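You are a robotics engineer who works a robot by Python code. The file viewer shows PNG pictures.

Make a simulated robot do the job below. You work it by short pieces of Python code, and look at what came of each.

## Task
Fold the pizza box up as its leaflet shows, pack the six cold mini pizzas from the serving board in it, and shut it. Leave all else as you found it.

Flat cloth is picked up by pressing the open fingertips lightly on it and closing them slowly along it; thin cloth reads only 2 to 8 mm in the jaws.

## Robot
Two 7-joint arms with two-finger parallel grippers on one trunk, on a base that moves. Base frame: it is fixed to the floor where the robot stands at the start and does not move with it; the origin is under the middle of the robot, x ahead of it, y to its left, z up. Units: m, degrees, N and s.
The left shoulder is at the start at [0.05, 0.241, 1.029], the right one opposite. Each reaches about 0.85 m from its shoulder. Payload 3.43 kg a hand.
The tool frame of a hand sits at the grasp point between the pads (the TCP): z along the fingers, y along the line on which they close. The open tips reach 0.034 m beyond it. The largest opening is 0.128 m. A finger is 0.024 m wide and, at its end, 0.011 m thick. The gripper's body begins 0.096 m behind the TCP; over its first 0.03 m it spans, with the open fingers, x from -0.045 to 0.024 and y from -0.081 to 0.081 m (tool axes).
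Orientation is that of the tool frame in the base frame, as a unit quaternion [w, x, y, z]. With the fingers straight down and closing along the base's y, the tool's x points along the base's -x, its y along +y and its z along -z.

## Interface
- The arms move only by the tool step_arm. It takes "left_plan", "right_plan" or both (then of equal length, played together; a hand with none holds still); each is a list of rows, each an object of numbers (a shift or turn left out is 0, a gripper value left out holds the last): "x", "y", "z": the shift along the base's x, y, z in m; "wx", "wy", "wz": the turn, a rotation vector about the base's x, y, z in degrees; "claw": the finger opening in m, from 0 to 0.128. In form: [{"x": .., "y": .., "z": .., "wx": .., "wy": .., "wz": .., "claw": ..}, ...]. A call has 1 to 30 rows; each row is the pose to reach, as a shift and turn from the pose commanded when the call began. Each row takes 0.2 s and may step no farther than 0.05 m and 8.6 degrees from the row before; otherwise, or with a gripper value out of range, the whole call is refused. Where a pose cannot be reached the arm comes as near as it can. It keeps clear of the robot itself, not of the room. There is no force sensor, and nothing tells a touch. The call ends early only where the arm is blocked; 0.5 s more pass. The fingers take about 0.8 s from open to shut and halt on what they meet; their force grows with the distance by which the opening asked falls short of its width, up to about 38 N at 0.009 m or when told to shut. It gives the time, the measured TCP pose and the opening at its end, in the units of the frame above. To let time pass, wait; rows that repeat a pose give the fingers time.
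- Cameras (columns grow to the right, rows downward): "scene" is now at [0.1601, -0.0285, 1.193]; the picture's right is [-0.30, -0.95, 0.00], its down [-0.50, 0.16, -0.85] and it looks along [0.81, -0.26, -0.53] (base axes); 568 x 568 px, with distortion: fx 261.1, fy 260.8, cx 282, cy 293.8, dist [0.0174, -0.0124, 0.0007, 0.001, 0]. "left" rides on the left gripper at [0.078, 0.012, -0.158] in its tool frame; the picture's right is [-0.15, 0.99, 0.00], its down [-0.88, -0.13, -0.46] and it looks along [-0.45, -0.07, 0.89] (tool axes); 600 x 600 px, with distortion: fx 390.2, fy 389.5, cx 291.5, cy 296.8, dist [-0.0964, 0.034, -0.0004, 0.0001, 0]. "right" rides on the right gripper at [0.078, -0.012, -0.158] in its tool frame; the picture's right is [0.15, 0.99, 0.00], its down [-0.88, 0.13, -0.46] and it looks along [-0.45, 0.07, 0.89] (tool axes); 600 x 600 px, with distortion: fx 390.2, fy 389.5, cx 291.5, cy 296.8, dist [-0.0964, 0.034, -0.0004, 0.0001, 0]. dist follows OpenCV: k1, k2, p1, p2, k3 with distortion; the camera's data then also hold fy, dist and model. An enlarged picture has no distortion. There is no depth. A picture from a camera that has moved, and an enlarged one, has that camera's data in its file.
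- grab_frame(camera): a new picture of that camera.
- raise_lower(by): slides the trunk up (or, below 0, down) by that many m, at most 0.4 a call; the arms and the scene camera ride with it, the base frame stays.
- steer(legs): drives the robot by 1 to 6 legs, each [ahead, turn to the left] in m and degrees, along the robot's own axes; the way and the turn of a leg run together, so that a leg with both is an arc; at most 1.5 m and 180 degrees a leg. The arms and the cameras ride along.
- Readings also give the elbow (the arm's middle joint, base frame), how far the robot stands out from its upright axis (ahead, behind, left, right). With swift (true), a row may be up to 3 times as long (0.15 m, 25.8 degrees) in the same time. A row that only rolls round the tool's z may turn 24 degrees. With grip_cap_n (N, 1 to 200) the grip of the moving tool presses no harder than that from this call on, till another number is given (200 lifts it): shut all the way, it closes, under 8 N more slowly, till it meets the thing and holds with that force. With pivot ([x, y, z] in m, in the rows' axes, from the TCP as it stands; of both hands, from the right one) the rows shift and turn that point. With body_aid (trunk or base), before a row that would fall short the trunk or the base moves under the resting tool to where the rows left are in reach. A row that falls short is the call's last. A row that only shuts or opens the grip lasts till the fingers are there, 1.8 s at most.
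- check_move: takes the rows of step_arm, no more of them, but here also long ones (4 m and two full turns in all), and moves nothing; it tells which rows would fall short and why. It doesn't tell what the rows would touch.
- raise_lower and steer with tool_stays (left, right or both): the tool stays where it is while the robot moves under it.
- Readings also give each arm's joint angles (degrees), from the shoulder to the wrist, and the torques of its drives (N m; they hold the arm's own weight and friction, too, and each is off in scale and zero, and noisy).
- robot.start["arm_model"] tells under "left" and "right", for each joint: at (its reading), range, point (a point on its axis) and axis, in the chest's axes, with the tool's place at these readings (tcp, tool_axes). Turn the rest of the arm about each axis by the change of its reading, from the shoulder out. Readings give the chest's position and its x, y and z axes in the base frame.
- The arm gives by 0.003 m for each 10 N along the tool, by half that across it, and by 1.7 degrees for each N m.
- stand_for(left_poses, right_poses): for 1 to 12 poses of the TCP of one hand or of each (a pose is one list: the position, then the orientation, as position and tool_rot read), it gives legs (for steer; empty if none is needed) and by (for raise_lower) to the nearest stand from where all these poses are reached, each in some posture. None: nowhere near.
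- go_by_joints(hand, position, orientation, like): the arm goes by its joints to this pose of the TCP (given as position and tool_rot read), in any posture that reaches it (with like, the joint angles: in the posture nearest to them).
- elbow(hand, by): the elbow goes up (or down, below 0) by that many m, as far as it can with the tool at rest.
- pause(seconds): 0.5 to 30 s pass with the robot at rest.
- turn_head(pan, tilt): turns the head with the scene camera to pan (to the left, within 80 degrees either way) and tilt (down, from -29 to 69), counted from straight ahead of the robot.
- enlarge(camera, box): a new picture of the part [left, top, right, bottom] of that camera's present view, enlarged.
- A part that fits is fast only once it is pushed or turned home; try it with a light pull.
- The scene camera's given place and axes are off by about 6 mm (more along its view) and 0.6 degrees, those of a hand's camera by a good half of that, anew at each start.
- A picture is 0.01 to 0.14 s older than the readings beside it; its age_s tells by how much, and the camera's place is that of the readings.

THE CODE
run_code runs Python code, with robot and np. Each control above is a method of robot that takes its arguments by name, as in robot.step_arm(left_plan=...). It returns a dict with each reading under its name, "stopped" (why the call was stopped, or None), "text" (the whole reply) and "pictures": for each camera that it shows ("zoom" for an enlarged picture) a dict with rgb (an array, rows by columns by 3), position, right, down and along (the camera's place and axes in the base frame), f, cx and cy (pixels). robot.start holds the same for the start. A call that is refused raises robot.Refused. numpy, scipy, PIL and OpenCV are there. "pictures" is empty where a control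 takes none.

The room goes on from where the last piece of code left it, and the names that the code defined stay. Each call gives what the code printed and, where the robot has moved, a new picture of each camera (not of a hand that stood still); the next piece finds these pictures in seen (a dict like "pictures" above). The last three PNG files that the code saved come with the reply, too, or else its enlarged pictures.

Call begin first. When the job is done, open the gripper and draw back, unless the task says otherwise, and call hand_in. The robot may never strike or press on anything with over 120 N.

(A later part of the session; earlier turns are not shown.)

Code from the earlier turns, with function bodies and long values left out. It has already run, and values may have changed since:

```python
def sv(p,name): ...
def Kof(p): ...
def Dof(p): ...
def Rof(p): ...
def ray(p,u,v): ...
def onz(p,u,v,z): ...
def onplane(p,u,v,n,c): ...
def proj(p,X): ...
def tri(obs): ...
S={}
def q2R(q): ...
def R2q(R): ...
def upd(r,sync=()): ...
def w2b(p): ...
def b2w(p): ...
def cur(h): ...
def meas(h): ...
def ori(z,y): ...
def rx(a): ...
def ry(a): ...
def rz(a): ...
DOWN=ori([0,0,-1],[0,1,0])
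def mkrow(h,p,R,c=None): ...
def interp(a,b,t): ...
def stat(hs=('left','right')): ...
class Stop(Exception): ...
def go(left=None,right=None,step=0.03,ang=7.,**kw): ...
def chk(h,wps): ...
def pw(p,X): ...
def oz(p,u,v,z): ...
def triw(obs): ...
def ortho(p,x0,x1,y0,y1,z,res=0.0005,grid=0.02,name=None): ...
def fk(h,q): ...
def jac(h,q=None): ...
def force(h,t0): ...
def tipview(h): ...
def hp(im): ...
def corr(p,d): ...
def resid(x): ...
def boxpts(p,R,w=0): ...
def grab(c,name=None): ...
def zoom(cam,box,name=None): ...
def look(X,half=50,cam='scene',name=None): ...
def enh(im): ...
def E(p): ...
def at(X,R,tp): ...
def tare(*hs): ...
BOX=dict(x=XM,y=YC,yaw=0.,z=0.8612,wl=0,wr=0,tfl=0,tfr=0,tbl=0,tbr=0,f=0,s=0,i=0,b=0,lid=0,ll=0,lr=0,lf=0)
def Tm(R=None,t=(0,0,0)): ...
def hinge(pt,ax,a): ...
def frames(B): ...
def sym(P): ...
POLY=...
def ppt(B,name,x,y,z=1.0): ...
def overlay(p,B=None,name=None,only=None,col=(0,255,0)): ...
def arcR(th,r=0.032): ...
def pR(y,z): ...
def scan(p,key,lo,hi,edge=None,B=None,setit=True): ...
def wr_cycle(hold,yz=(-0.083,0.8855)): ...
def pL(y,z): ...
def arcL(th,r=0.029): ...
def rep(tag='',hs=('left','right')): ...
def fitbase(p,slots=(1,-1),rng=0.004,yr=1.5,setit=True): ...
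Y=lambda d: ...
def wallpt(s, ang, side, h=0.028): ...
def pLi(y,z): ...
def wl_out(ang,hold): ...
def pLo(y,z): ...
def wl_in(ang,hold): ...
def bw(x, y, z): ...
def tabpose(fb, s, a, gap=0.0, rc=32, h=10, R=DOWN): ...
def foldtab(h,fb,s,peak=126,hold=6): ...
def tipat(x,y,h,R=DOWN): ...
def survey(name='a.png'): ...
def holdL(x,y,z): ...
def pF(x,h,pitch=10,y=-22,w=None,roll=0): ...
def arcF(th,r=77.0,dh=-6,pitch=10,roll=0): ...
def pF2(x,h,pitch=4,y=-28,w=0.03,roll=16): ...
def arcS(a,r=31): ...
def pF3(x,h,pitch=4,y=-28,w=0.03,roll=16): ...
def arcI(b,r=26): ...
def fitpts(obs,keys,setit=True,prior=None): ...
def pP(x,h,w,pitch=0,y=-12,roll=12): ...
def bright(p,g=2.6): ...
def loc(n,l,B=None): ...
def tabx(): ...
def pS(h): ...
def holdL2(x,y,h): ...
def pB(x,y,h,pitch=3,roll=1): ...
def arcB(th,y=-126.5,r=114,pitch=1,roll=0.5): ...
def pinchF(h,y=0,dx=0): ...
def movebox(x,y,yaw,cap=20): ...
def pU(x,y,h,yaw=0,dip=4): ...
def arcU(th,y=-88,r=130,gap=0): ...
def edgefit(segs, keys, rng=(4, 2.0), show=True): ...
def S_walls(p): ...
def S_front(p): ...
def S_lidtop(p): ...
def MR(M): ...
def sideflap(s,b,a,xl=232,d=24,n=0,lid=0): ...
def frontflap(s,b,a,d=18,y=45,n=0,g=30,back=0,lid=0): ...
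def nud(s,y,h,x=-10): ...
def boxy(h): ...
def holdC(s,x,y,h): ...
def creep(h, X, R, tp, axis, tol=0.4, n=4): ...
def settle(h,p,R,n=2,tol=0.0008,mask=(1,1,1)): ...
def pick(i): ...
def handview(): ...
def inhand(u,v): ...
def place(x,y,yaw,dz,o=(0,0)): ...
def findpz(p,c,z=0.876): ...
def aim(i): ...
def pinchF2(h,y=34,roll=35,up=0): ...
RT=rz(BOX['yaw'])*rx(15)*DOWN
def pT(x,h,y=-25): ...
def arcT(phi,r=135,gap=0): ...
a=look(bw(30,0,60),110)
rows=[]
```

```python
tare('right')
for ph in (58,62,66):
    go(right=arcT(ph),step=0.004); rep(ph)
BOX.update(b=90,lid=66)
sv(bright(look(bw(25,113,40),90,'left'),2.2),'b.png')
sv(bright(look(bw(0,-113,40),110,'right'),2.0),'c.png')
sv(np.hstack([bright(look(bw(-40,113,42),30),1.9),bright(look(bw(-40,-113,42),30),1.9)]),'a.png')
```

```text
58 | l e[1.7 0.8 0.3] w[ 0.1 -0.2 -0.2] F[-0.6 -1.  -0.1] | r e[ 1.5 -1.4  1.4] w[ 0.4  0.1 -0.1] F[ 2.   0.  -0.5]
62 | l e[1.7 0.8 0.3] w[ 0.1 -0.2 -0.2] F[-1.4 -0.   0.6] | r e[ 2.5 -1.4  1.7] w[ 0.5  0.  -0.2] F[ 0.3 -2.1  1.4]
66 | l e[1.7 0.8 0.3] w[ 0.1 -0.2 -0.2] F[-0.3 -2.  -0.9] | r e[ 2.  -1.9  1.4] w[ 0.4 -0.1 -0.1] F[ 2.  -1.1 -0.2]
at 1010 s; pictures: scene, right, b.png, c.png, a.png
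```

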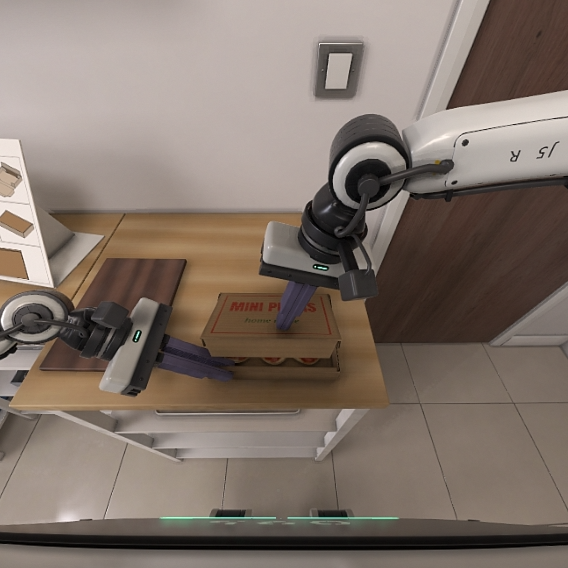

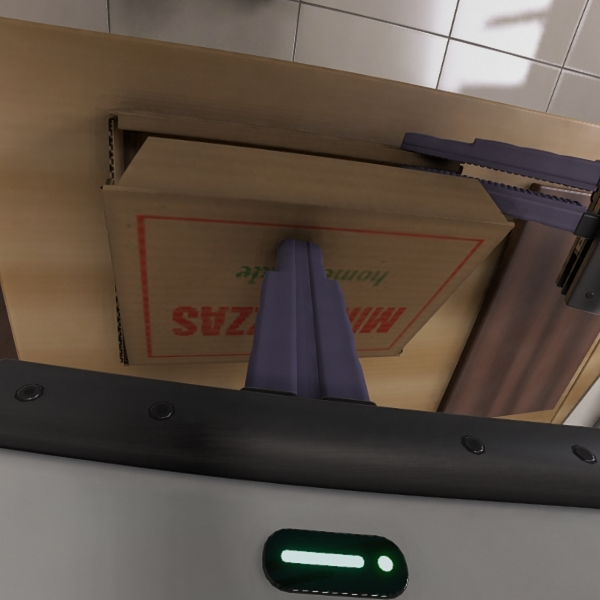

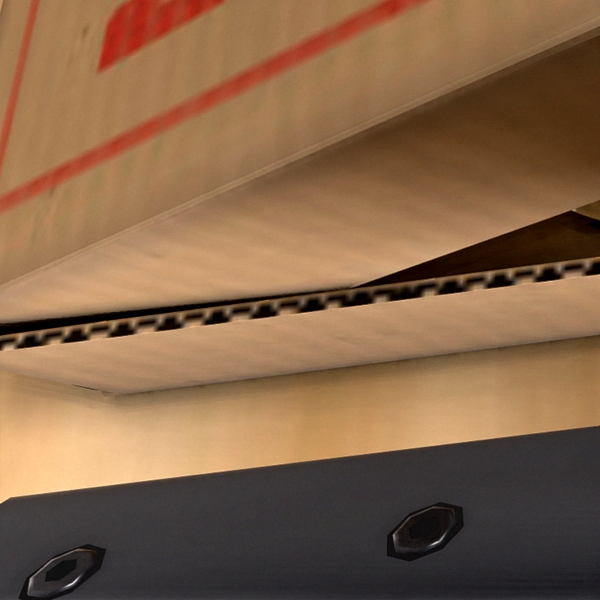

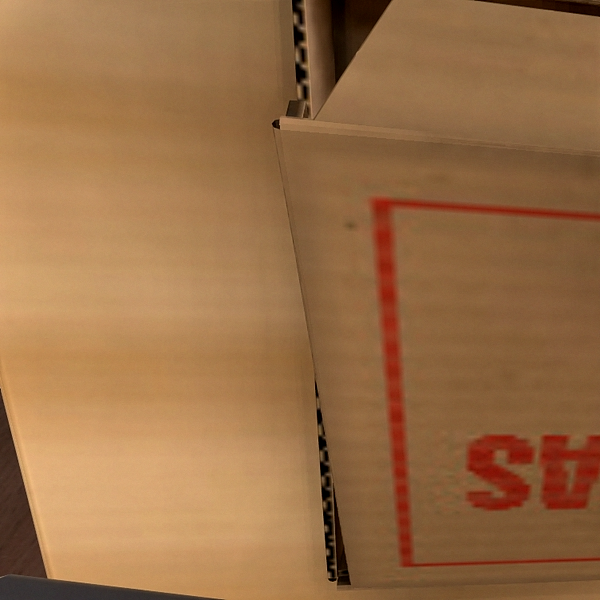

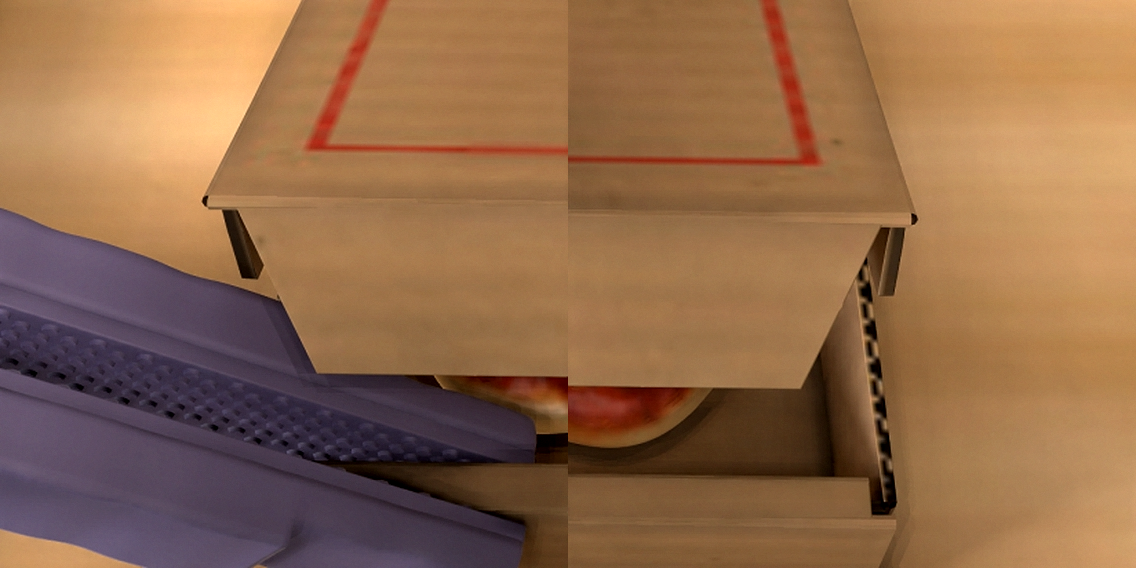

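```python
p0,R0=cur('left'); zt=R0.apply([0,0,1])
go(left=(None,None,0.016),grip_cap_n=200)
go(left=(p0-zt*0.03+[-0.002,0,0],R0),step=0.006); go(left=(p0-zt*0.11+[-0.004,0,0],R0),step=0.02)
for ph in (71,75,77.5):
    go(right=arcT(ph),step=0.004); rep(ph,['right'])
upd(robot.pause(seconds=6))
go(left=(at(bw(-40,215,70),rx(-65)*rz(90)*DOWN,[0,0,0.034]),rx(-65)*rz(90)*DOWN,0.07))
BOX.update(lid=77)
sv(bright(look(bw(-70,100,45),90,'left'),2.0),'b.png')
a=look(bw(-20,0,40),95); overlay(a,name='a.png',only=['f','s','lid','lf','wl','wr']);
```

```text
71 | r e[ 0.5 -1.1  2.4] w[ 0.5  0.2 -0.2] F[ 0.9 -1.2  0.5]
75 | r e[ 2.5 -1.5  1.6] w[ 0.5  0.2 -0.2] F[ 1.4 -1.8  0.6]
77.5 | r e[ 2.5 -0.6  0.7] w[ 0.5  0.  -0.2] F[ 1.2 -1.2  0.5]
at 1024 s; pictures: scene, right, left, b.png, a.png
```

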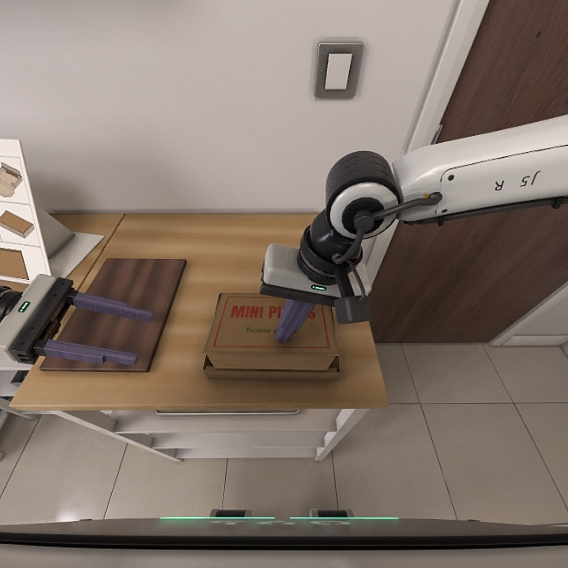

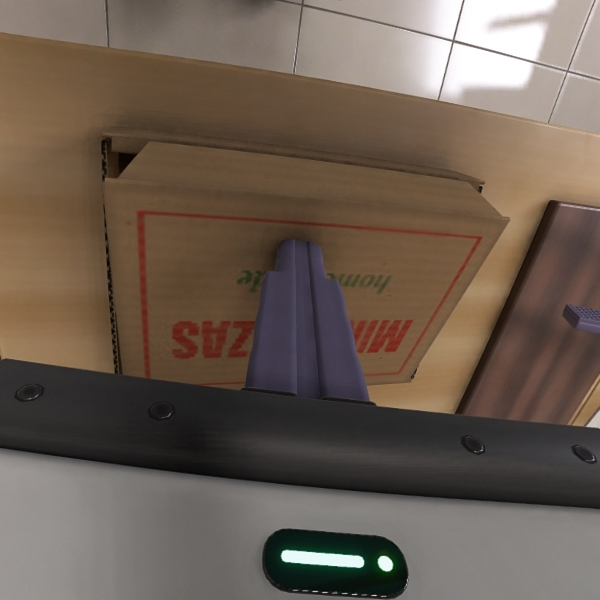

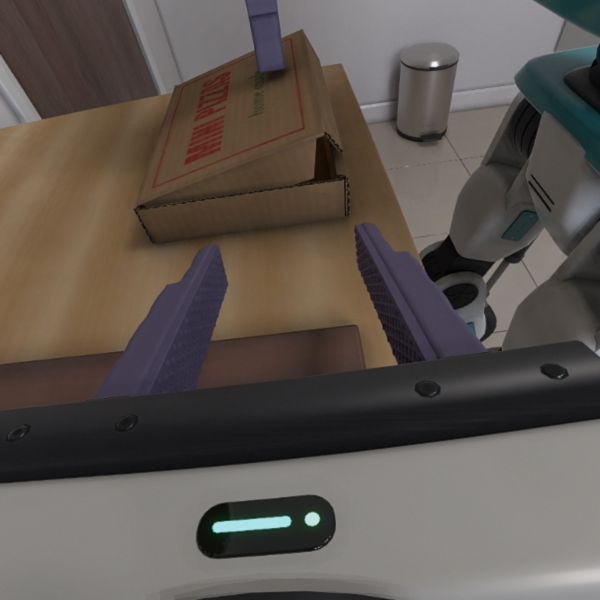

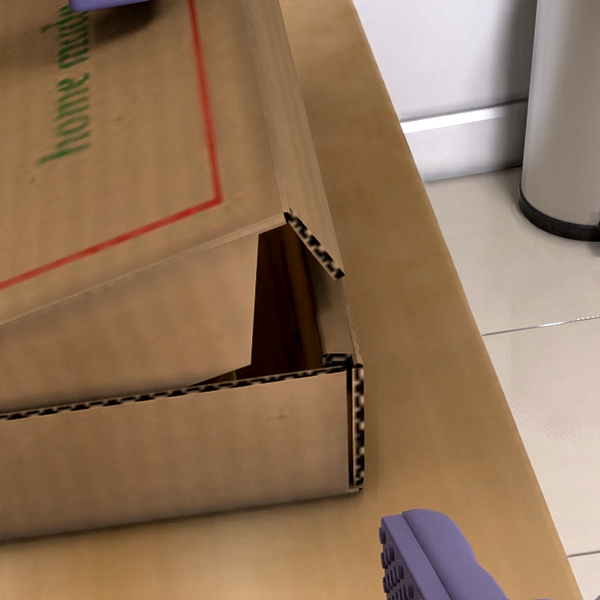

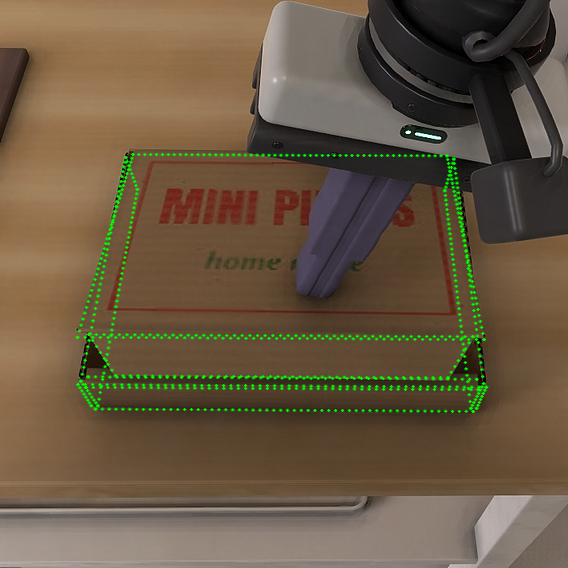

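```python
go(right=[arcT(a) for a in (74,70,65,60,55,50)],step=0.008); go(right=arcT(50,gap=35),step=0.015)
go(right=([0.47,-0.20,1.06],rx(10)*rz(-45)*DOWN))
lv=look(bw(0,113,50),150,'left',name='b.png'); a=look(bw(-10,0,40),95,name='a.png')
```

```text
at 1030 s; pictures: scene, right, b.png, a.png
```

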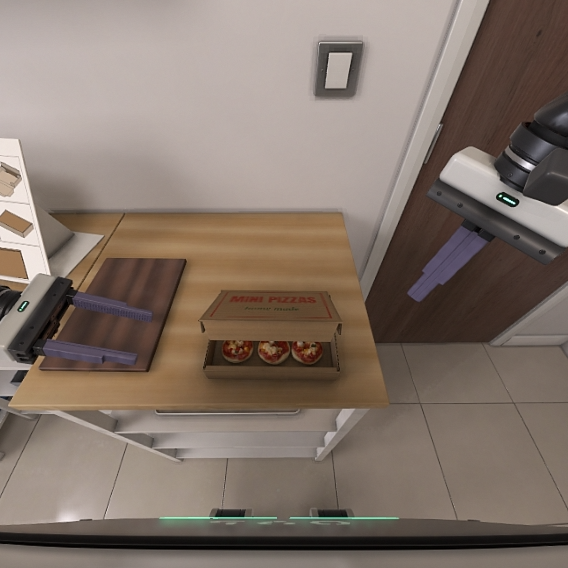

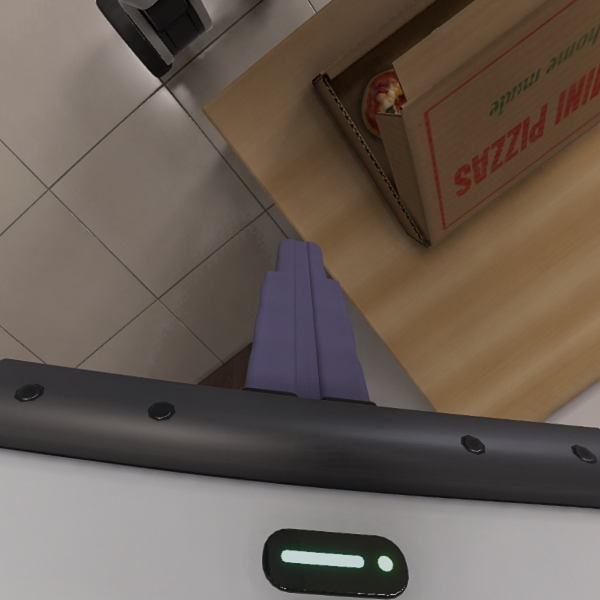

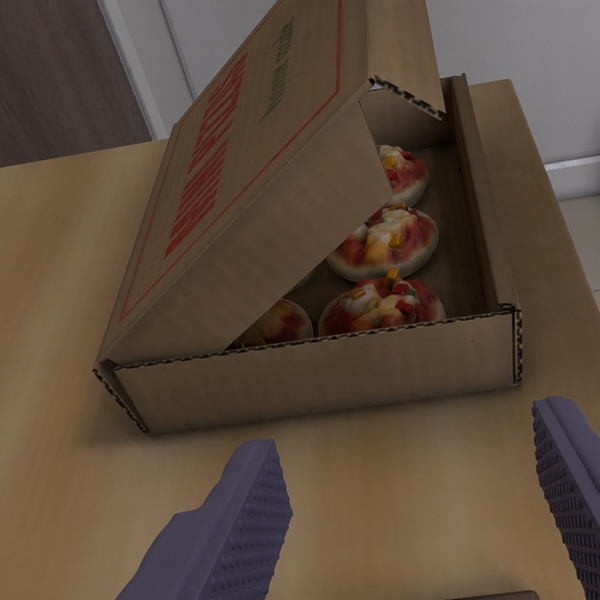

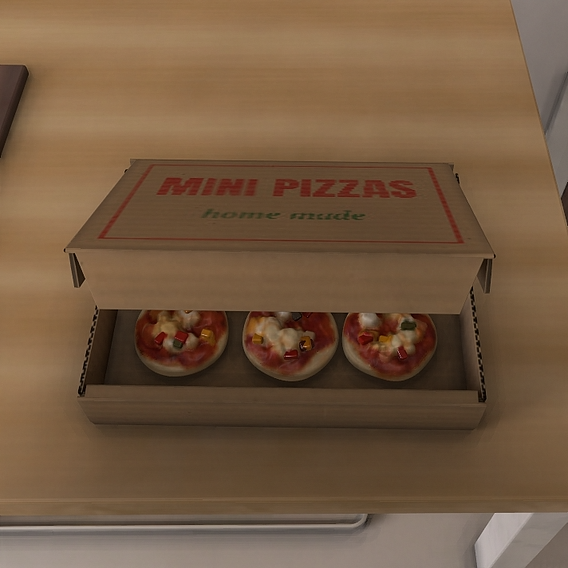

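```python
print(BOX)
stat()
```

```text
{'x': 0.4902467954346538, 'y': 0.016906274335413883, 'yaw': -0.5788945851185083, 'z': 0.8612, 'wl': 87.84494049766056, 'wr': 87.95539109986105, 'tfl': 96.0, 'tfr': 96.5, 'tbl': 88.22732003342645, 'tbr': 85.97500647719787, 'f': 89.32899105247026, 's': 93, 'i': 86, 'b': 90, 'lid': 77, 'll': 83.40378304946444, 'lr': 82.28135221820105, 'lf': 80.88355774355918}
left p [0.4551 0.265  0.9439] err mm [ 2.7  1.9 -1.7] rot err [ 0.1 -0.2  0.1] z [ 0.   -0.91 -0.42] y [-1. -0. -0.] w 0.0701 q [38.2, 80.3, -60.0, 98.2, -30.7, 66.2, -101.9]
right p [ 0.4718 -0.2012  1.061 ] err mm [ 1.8 -1.2  1. ] rot err [ 0.6 -0.2 -0.4] z [ 0.01  0.18 -0.98] y [0.71 0.69 0.13] w 0.0 q [122.8, 56.1, -110.5, 117.1, -65.5, 79.6, -77.8]
at 1030 s; pictures: none, as the robot has not moved
```

```python
ps=look(bw(0,0,50),half=70,name='a.png')
pl=grab('left','b.png')
pr=grab('right','c.png')
print(POLY)
```

```text
{'base': [[(-83.75, 113.7), (83.75, 113.7), (83.75, -113.7), (-83.75, -113.7)], [(-79.6, 44.5), (-74.9, 44.5), (-74.9, 81.3), (-79.6, 81.3)], [(-79.6, -44.5), (-74.9, -44.5), (-74.9, -81.3), (-79.6, -81.3)]], 'f': [[(-122.25, 115), (-89, 115), (-83.75, 113.7), (-83.75, -113.7), (-89, -115), (-122.25, -115)]], 's': [[(-128.55, 110.5), (-122.25, 110.5), (-122.25, -110.5), (-128.55, -110.5)]], 'i': [[(-164.5, 45), (-167.6, 47), (-167.6, 78.5), (-164.5, 80.5), (-164.5, 107.8), (-128.55, 110.4), (-128.55, -110.4), (-164.5, -107.8), (-164.5, -80.5), (-167.6, -78.5), (-167.6, -47), (-164.5, -45)]], 'b': [[(83.75, 113.7), (122.45, 113.7), (122.45, -113.7), (83.75, -113.7)]], 'lid': [[(122.45, 109.5), (280.75, 109.5), (280.75, -109.5), (122.45, -109.5)]], 'lf': [[(280.75, 103.5), (311, 92.7), (311, -92.7), (280.75, -103.5)]], 'wl': [[(-80.75, 113.7), (80.75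, 113.7), (80.75, 151.4), (-80.75, 151.4)]], 'tfl': [[(-80.75, 116.8), (-129.3, 116.8), (-129.3, 139.2), (-109.5, 149.6), (-80.75, 149.6)]], 'tbl': [[(80.75, 116.8), (129.6, 116.8), (129.6, 139.2), (110, 149.6), (80.75, 149.6)]], 'll': [[(128.8, 109.5), (131, 116), (137, 124), (148, 132), (161, 139.2), (262.7, 139.4), (274, 109.5)]], 'wr': [[(-80.75, -113.7), (80.75, -113.7), (80.75, -151.4), (-80.75, -151.4)]], 'tfr': [[(-80.75, -116.8), (-129.3, -116.8), (-129.3, -139.2), (-109.5, -149.6), (-80.75, -149.6)]], 'tbr': [[(80.75, -116.8), (129.6, -116.8), (129.6, -139.2), (110, -149.6), (80.75, -149.6)]], 'lr': [[(128.8, -109.5), (131, -116), (137, -124), (148, -132), (161, -139.2), (262.7, -139.4), (274, -109.5)]]}
at 1030 s; pictures: a.png, b.png, c.png
```

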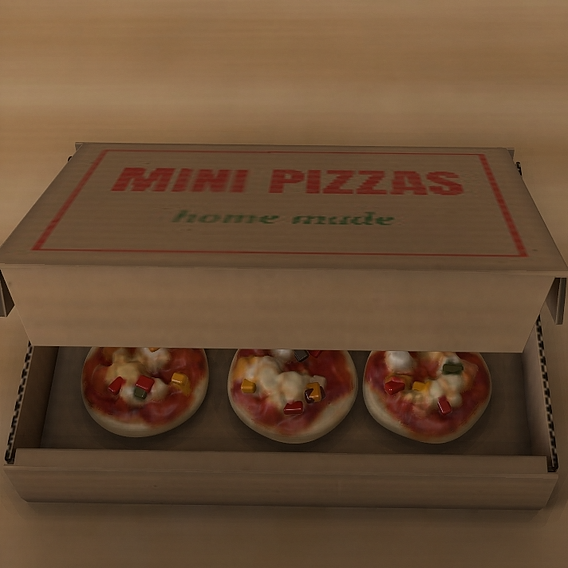

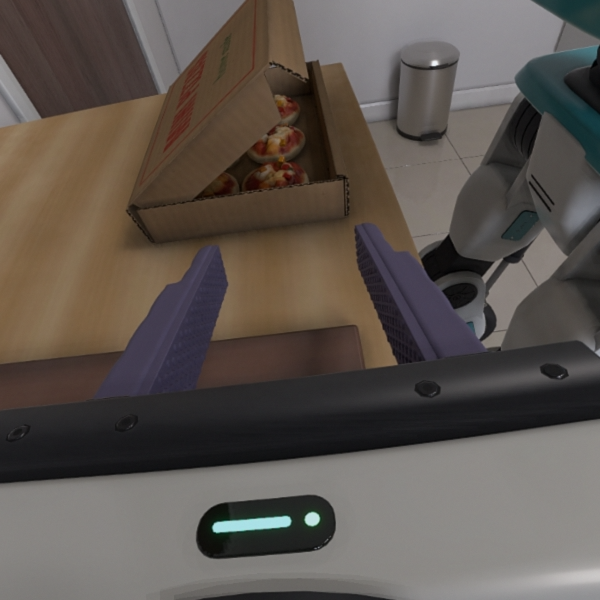

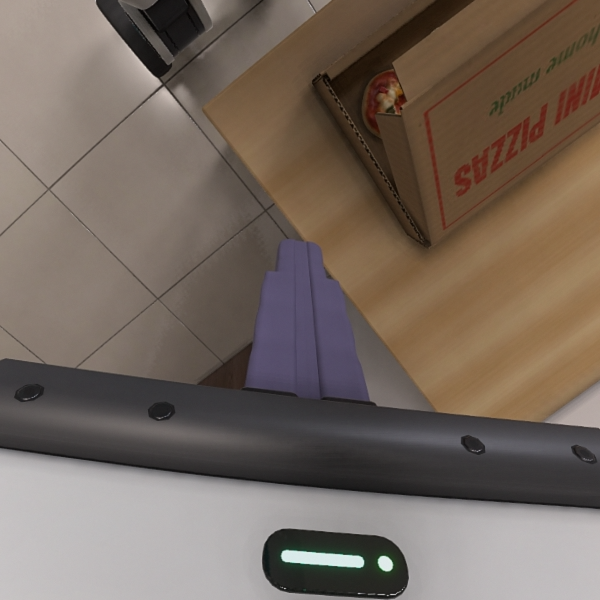

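```python
zl=zoom('left',[100,20,380,300],'a.png')
B=dict(BOX); B['b']=80; B['lid']=62
overlay(zl,B,'b.png')
overlay(ps,B,'c.png')
```

```text
at 1030 s; pictures: a.png, b.png, c.png
```

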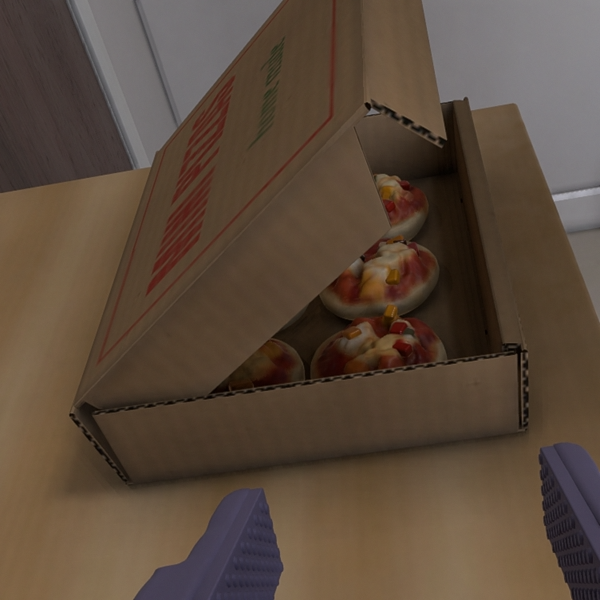

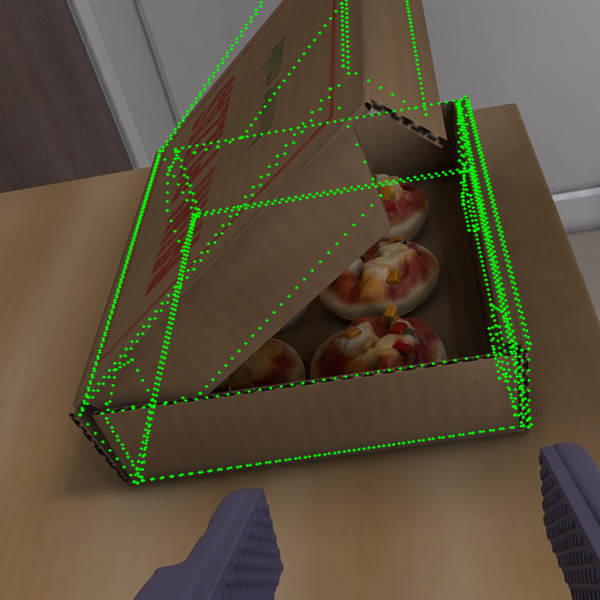

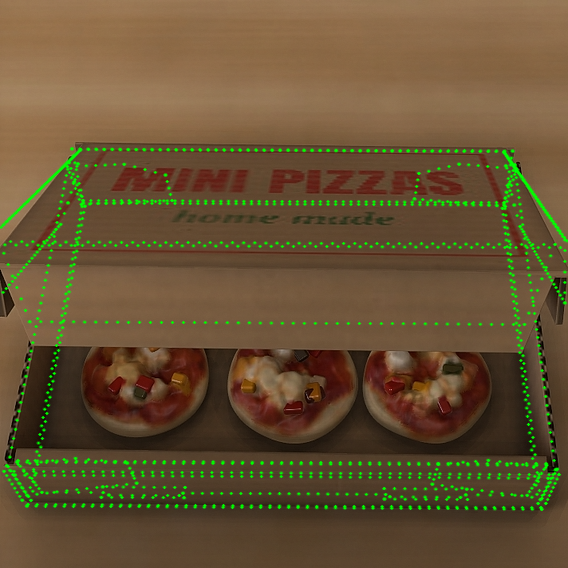

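```python
obs=[(zl,'b',(122.45,113.7,0),(74,414)),(zl,'lf',(280.75,103.5,0),(370,104)),(zl,'lf',(311,92.7,0),(444,144)),
     (ps,'b',(122.45,113.7,0),(77,145)),(ps,'b',(122.45,-113.7,0),(514,149)),(ps,'lf',(311,92.7,0),(31,345)),(ps,'lf',(311,-92.7,0),(522,352))]
fitpts(obs,['b','lid','lf'])
overlay(zl,None,'b.png'); overlay(ps,None,'c.png')
def bpt(n,loc,B=None):
    B=B or BOX; F=frames(B); return (np.linalg.inv(F['base'])@F[n]@np.r_[loc,1])[:3]
for b,l in [(BOX['b'],BOX['lid']),(80,75),(80,80),(80,85),(85,80),(90,70),(90,75),(90,77),(90,79),(90,80),(90,90)]:
  for lf in (BOX['lf'],95):
    B=dict(BOX,b=b,lid=l,lf=lf)
    print(round(b),round(l),round(lf),'crease',bpt('lid',(280.75,0,0),B)[[0,2]].round(1),'tip outer',bpt('lf',(311,0,-1),B)[[0,2]].round(1))
```

```text
{'b': 76.9, 'lid': 69.6, 'lf': 77.7} res mm [-0.6  1.2 -0.1 -1.7  0.9  0.6 -2.3 -0.2 -1.4 -1.3  0.7  1.1 -0.1 -0.6]
77 70 78 crease [-39.5 125. ] tip outer [-61.9 104.6]
77 70 95 crease [-39.5 125. ] tip outer [-54.8  98.9]
80 75 78 crease [-53. 105.] tip outer [-72.1  81.6]
80 75 95 crease [-53. 105.] tip outer [-64.3  76.9]
80 80 78 crease [-58.3  92.3] tip outer [-75.3  67.2]
80 80 95 crease [-58.3  92.3] tip outer [-67.1  63.3]
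80 85 78 crease [-62.4  79.1] tip outer [-77.2  52.7]
80 85 95 crease [-62.4  79.1] tip outer [-68.7  49.5]
85 80 78 crease [-65.8  79.5] tip outer [-80.6  53.1]
85 80 95 crease [-65.8  79.5] tip outer [-72.   49.9]
90 70 78 crease [-65.   92.8] tip outer [-82.   67.8]
90 70 95 crease [-65.   92.8] tip outer [-73.8  63.9]
90 75 78 crease [-69.2  79.7] tip outer [-83.9  53.3]
90 75 95 crease [-69.2  79.7] tip outer [-75.4  50.1]
90 77 78 crease [-70.5  74.3] tip outer [-84.3  47.4]
90 77 95 crease [-70.5  74.3] tip outer [-75.7  44.5]
90 79 78 crease [-71.6  68.9] tip outer [-84.5  41.5]
90 79 95 crease [-71.6  68.9] tip outer [-75.8  38.9]
90 80 78 crease [-72.1  66.2] tip outer [-84.6  38.6]
90 80 95 crease [-72.1  66.2] tip outer [-75.8  36.1]
90 90 78 crease [-74.6  38.7] tip outer [-82.    9.4]
90 90 95 crease [-74.6  38.7] tip outer [-72.9   8.5]
at 1030 s; pictures: b.png, c.png
```

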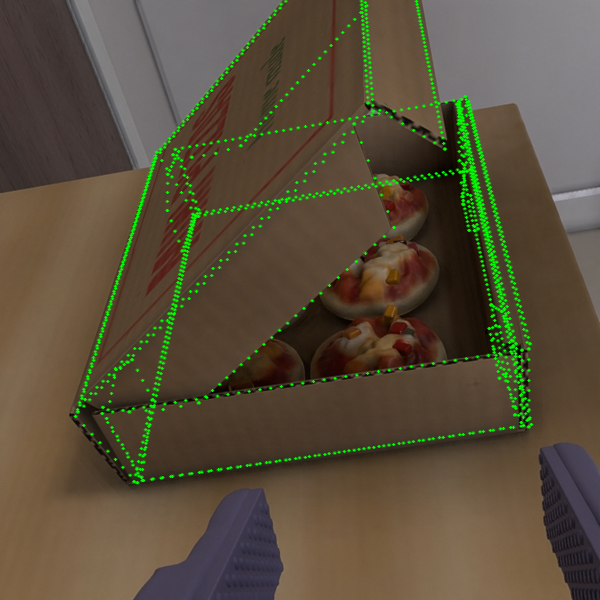

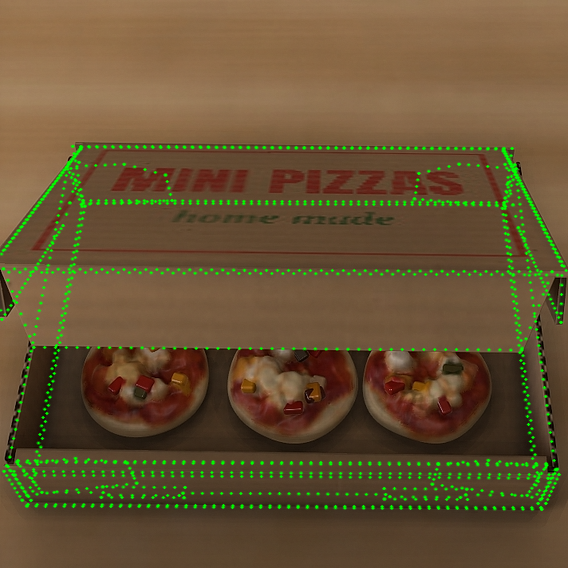

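```python
def pB(x,h=25,y=-10,pitch=5,w=0.09,roll=0):
    R=rz(BOX['yaw'])*rx(-roll)*ry(pitch)*DOWN; return (at(bw(x,y,h),R,[0.012,0,0.034]),R,w)
WQ=0.041
def pQ(x,h,pitch=20,y=-10,roll=8,w=None):
    # reference: rear finger's inner tip edge (middle)
    w=WQ if w is None else w
    R=rz(BOX['yaw'])*rx(roll)*ry(-pitch)*rz(-90)*DOWN; return (at(bw(x,y,h),R,[0,w/2,0.034]),R,w)
for q in (pB(100),pQ(-33,60)):
    print(q[0].round(3), 'x',q[1].apply([1,0,0]).round(2),'y',q[1].apply([0,1,0]).round(2),'z',q[1].apply([0,0,1]).round(2))
print(chk('left',[(bw(0,215,170),cur('left')[1]),pB(115,h=120,y=60),pB(110,h=60),pB(110),pB(88)]))
for roll in (0,8,14):
    print(roll,chk('right',[pQ(-30,180,y=-100,roll=roll),pQ(-28,135,roll=roll),pQ(-45,80,roll=roll),pQ(-32,60,roll=roll),pQ(-32,42,pitch=0,roll=roll)]))
print({k:S[k] for k in S if 'chest' in k or 'elbow' in k})
```

```text
[0.605 0.006 0.919] x [-1.    0.01  0.09] y [ 0.01  1.   -0.  ] z [-0.09  0.   -1.  ]
[0.426 0.004 0.946] x [0.01 0.99 0.14] y [ 0.94 -0.06  0.34] z [ 0.34  0.13 -0.93]
every row is in reach
0 every row is in reach
8 every row is in reach
14 every row is in reach
{'left_elbow': [1.3077, 0.1045, 1.1524], 'right_elbow': [0.2739, 0.1132, 1.2954], 'chest position': [0.7818, 0.2663, 1.1979], 'chest axes': [[-0.1126, -0.9936, -0.0001], [0.9936, -0.1126, 0.0], [0.0, -0.0001, 1.0]]}
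at 1030 s; pictures: scene
```

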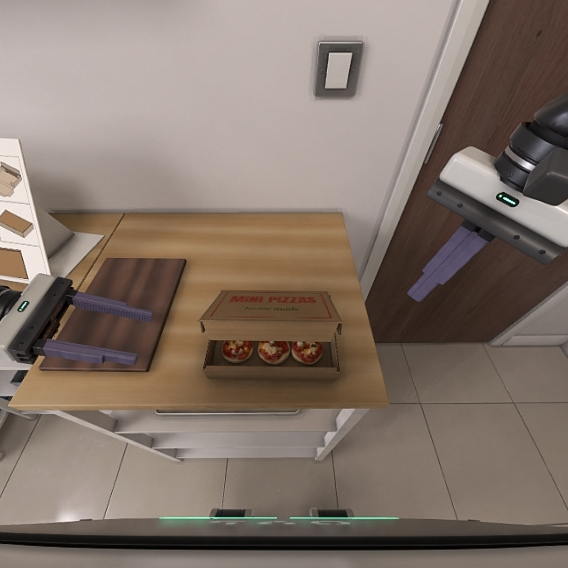

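```python
go(left=[(bw(0,230,200),cur('left')[1],0.09),pB(120,h=130,y=60),pB(112,h=60),pB(104)])
go(right=[pQ(-30,185,y=-100),pQ(-28,135)])
stat(); tare()
print(boxy('left'),boxy('right'))
```

```text
left p [0.6107 0.0062 0.9191] err mm [1.7 0.5 0.1] rot err [ 0.   0.2 -0.1] z [-0.09  0.   -1.  ] y [0.01 1.   0.  ] w 0.0903 q [81.6, 2.6, -83.9, 56.8, -96.0, 93.2, -126.8]
right p [0.4304 0.0032 1.0225] err mm [-0.8 -0.8  1.6] rot err [-0.3 -0.6 -0.1] z [ 0.35  0.12 -0.93] y [ 0.94 -0.06  0.35] w 0.0411 q [126.8, 13.2, -110.6, 126.9, -89.8, 60.8, 24.9]
[117.502   -9.5088  24.0398] [-47.7504 -10.0027 129.7583]
at 1039 s; pictures: scene, right, left
```

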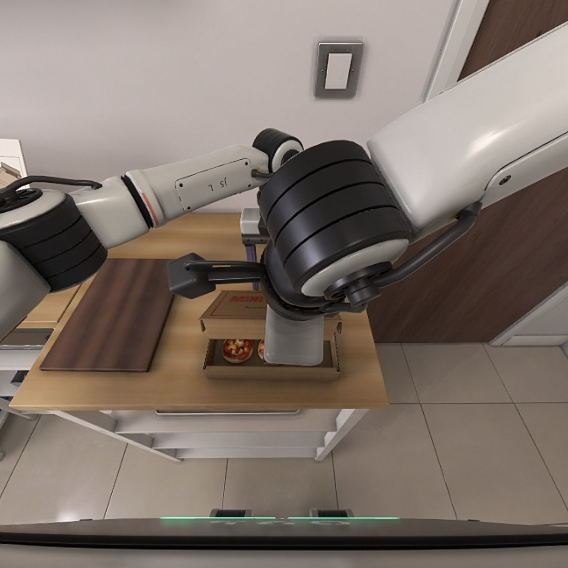

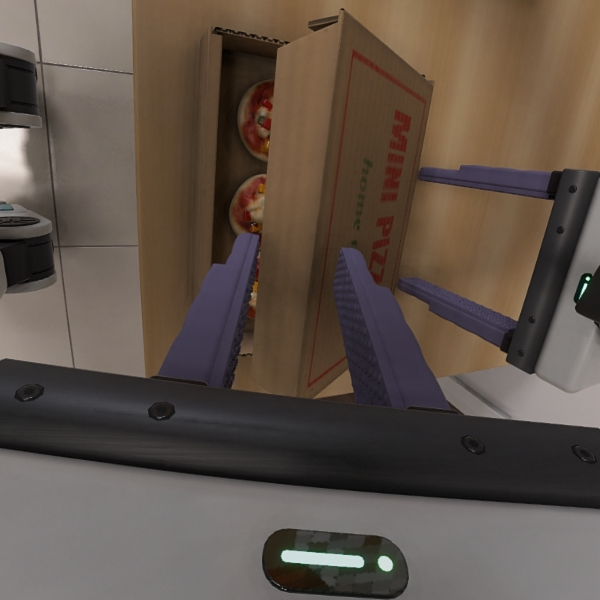

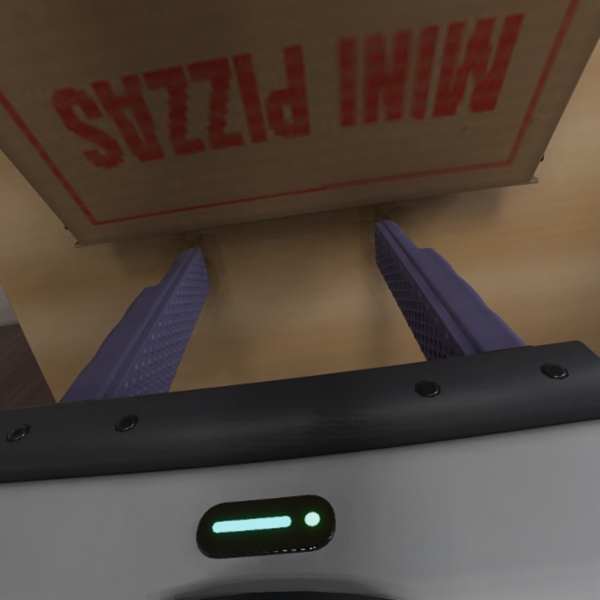

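```python
go(right=[pQ(-27,120),pQ(-34,108),pQ(-40,95),pQ(-45,82)],step=0.005)
go(left=pB(94),step=0.004)
rep('down')
def tp(h,t):
    p,R=meas(h); return (np.linalg.inv(frames(BOX)['base'])@np.r_[(p+R.apply(t))*1000,1])[:3].round(1)
def qs(): print('P1',tp('right',[0,-WQ/2,0.034]),'P2',tp('right',[0,WQ/2,0.034]),'L',tp('left',[0.012,0,0.034]))
qs()
BOX.update(b=84,lid=79)
pr=grab('right'); overlay(pr,None,'a.png',only=['b','lid','lf','s','f','wl'])
zr=zoom('right',[130,20,400,290],'b.png')
```

```text
down | l e[ 1.6  0.1 -1.1] w[ 0.   0.  -0.1] F[0.1 0.7 0. ] | r e[ 0.9 -1.   1.8] w[-0.  -0.6 -0.2] F[ 1.5  1.2 -1.9]
P1 [-82.2  -9.   69.8] P2 [-43.9 -11.1  84.1] L [95.6 -9.8 23.9]
at 1043 s; pictures: scene, right, left, a.png, b.png
```

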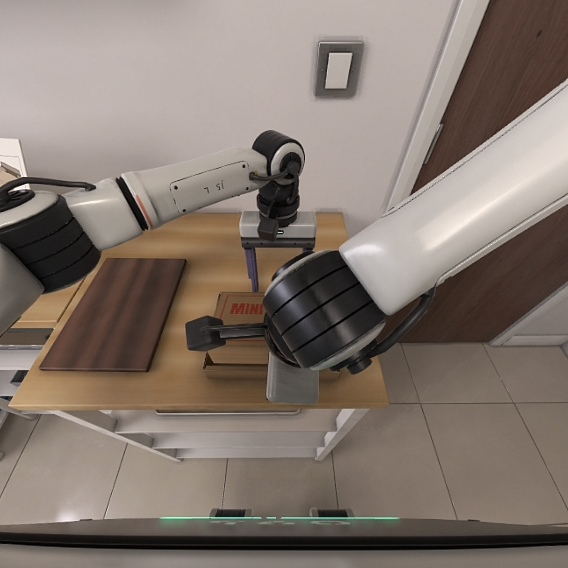

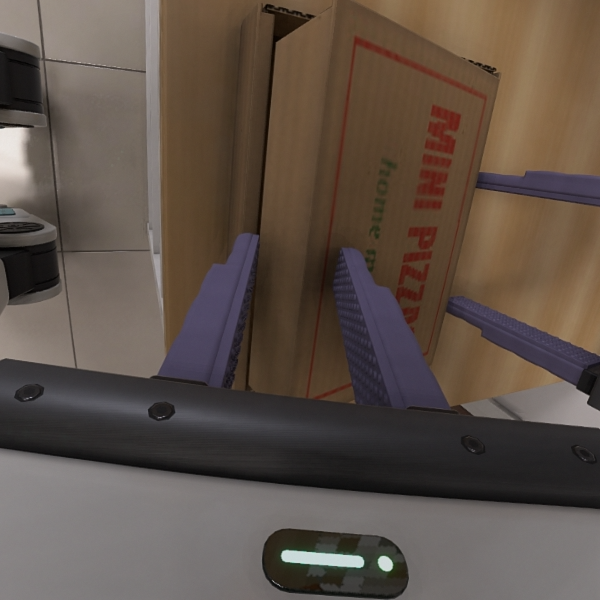

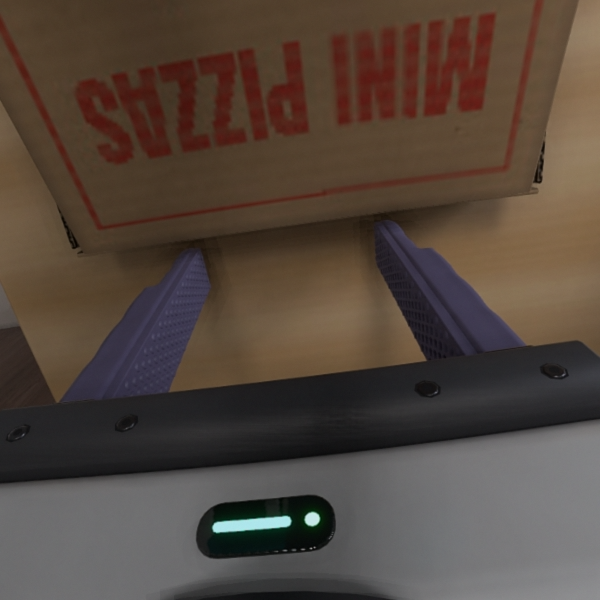

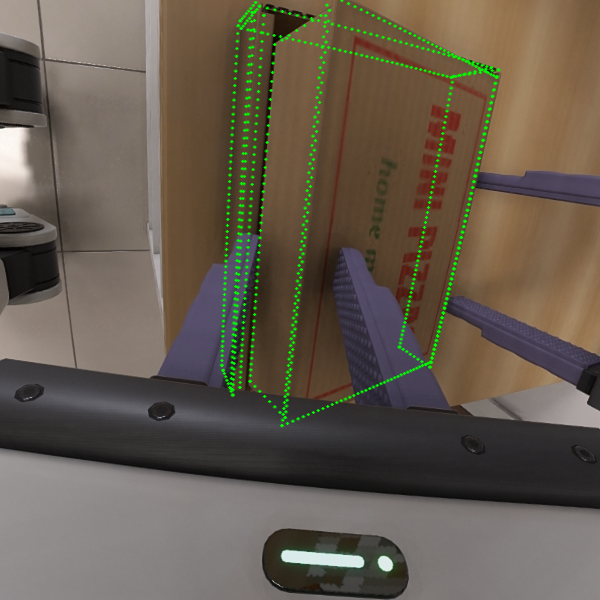

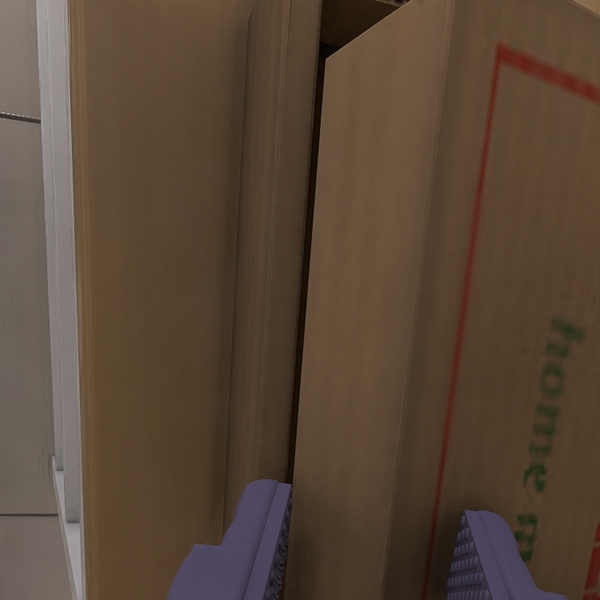

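```python
pl=grab('left')
z1=zoom('right',[220,0,370,150],'a.png')
obs=[(pl,'b',(122.45,-113.7,0),(78,252)),(pl,'b',(122.45,113.7,0),(539,192)),(zr,'lf',(311,92.7,-1),(326,59)),(pr,'lf',(311,-92.7,-1),(251,384)),(pr,'b',(122.45,113.7,0),(499,73))]
fitpts(obs,['b','lid','lf'])
overlay(z1,None,'b.png',only=['b','lid','lf','s','f','wl'])
overlay(pl,None,'c.png',only=['b','lid','wl','wr'])
print(bpt('lid',(280.75,0,0)),bpt('lf',(311,0,-1)))
```

```text
{'b': 85.4, 'lid': 76.4, 'lf': 82.2} res mm [ 1.7  2.7  0.  -1.9  0.1 -0.1 -0.1 -0.  -0.7 -2.9]
[-63.4558  -0.      88.1777] [-77.6298  -0.      61.4352]
at 1043 s; pictures: a.png, b.png, c.png
```

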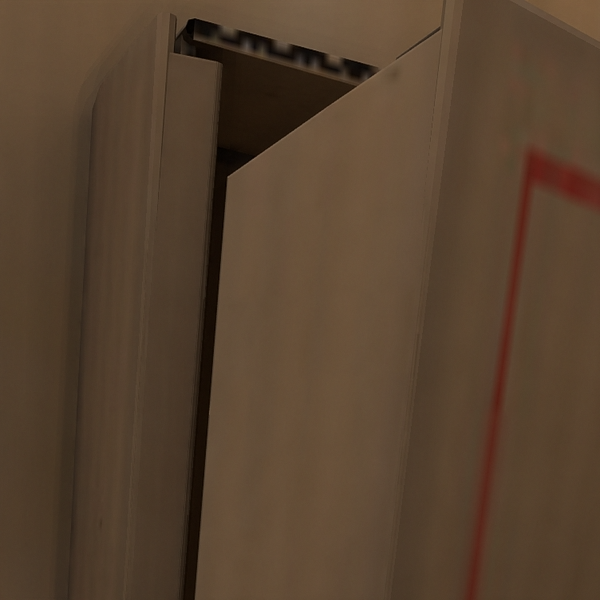

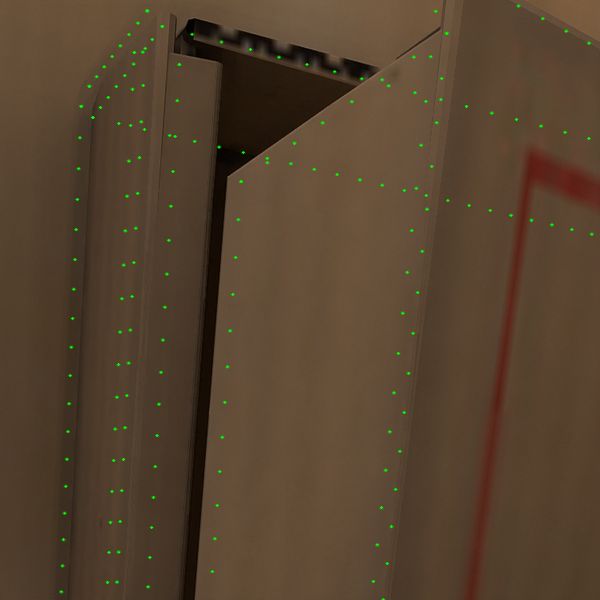

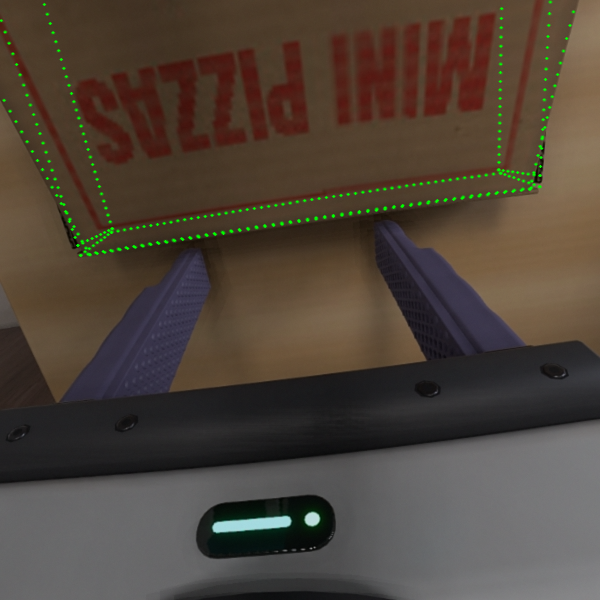

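```python
z2=zoom('right',[190,280,330,420],'a.png')
obs+= [(z1,'f',(-122.25,115,0),(167,14)),(z1,'f',(-92,115,-1),(93,102)),(z1,'lf',(311,92.7,-1),(228,177)),(z1,'lf',(280.75,103.5,-1),(441,31)),(z1,'wl',(-80.75,151.4,0),(190,27))]
fitpts(obs,['x','y','yaw','b','lid','lf'])
overlay(z1,None,'b.png',only=['b','lid','lf','s','f','wl'])
overlay(z2,None,'c.png',only=['b','lid','lf','s','f','wr'])
print(bpt('lid',(280.75,0,0)),bpt('lf',(311,0,-1)),bpt('s',(-128.55,0,-1)),bpt('i',(-128.55,0,-1))); qs()
```

```text
{'x': 0.4929, 'y': 0.0159, 'yaw': -1.0, 'b': 89.7, 'lid': 71.9, 'lf': 81.8} res mm [-0.3  2.  -1.6 -1.1  0.4  0.5 -1.   0.7 -0.6 -0.8 -0.6  0.8  1.7 -3.1
  0.4  0.4 -0.2  0.1 -0.5 -0. ]
[-66.3273   0.      88.5325] [-80.7558   0.      61.9264] [-77.8654   0.      39.2405] [-76.9065  -0.      38.2705]
P1 [-84.9  -8.6  69.8] P2 [-46.5 -10.4  84.1] L [93.  -8.3 23.9]
at 1043 s; pictures: a.png, b.png, c.png
```

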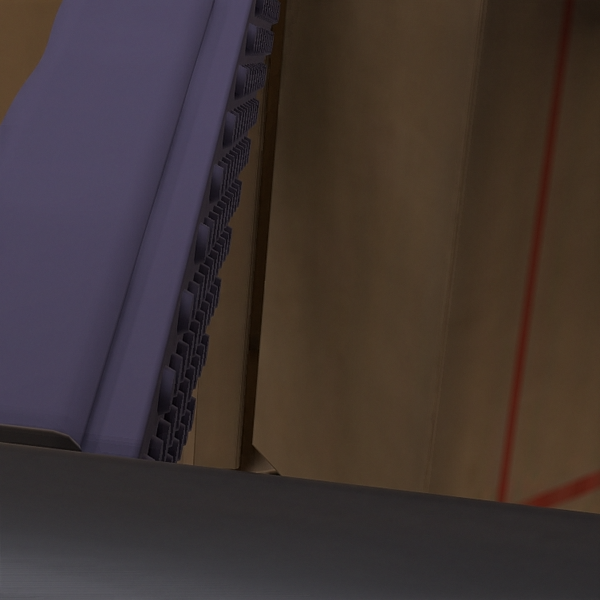

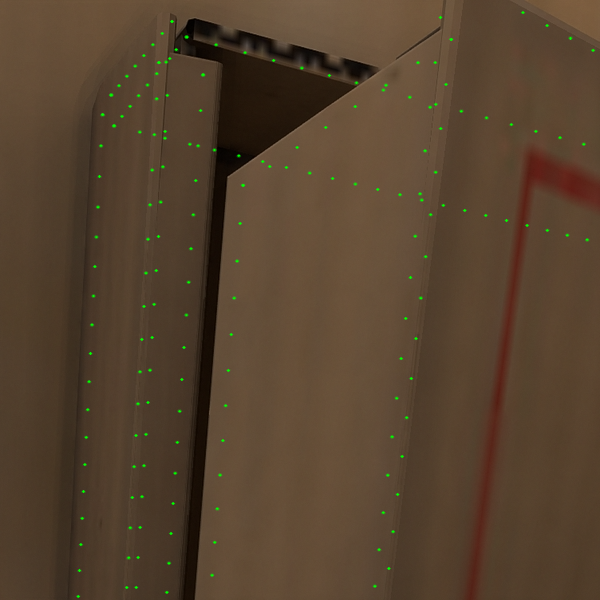

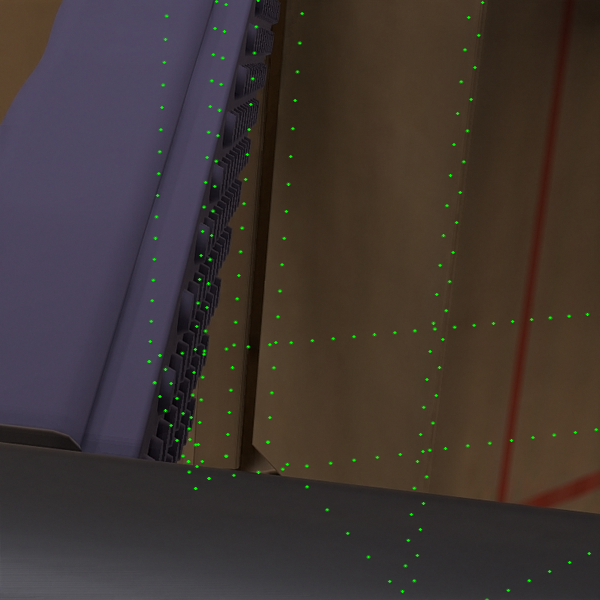

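```python
go(left=pB(87.5),step=0.003); tare()
go(right=[pQ(-42,80),pQ(-36,76),pQ(-32,72)],step=0.003)
rep('back'); qs()
pr=grab('right'); pl=grab('left')
z1=zoom('right',[200,0,400,200],'a.png')
zr=zoom('right',[180,170,400,390],'b.png')
```

```text
back | l e[-0.7  0.9 -0.1] w[ 0.  -0.3  0.1] F[ 4.4 -1.2 -2.3] | r e[ 0.1 -1.6  2.8] w[-0.2 -0.2 -0.4] F[-3.3 -0.4  1.2]
P1 [-70.2  -9.7  60.9] P2 [-31.7 -11.9  74.9] L [86.9 -9.1 24.8]
at 1046 s; pictures: scene, right, left, a.png, b.png
```

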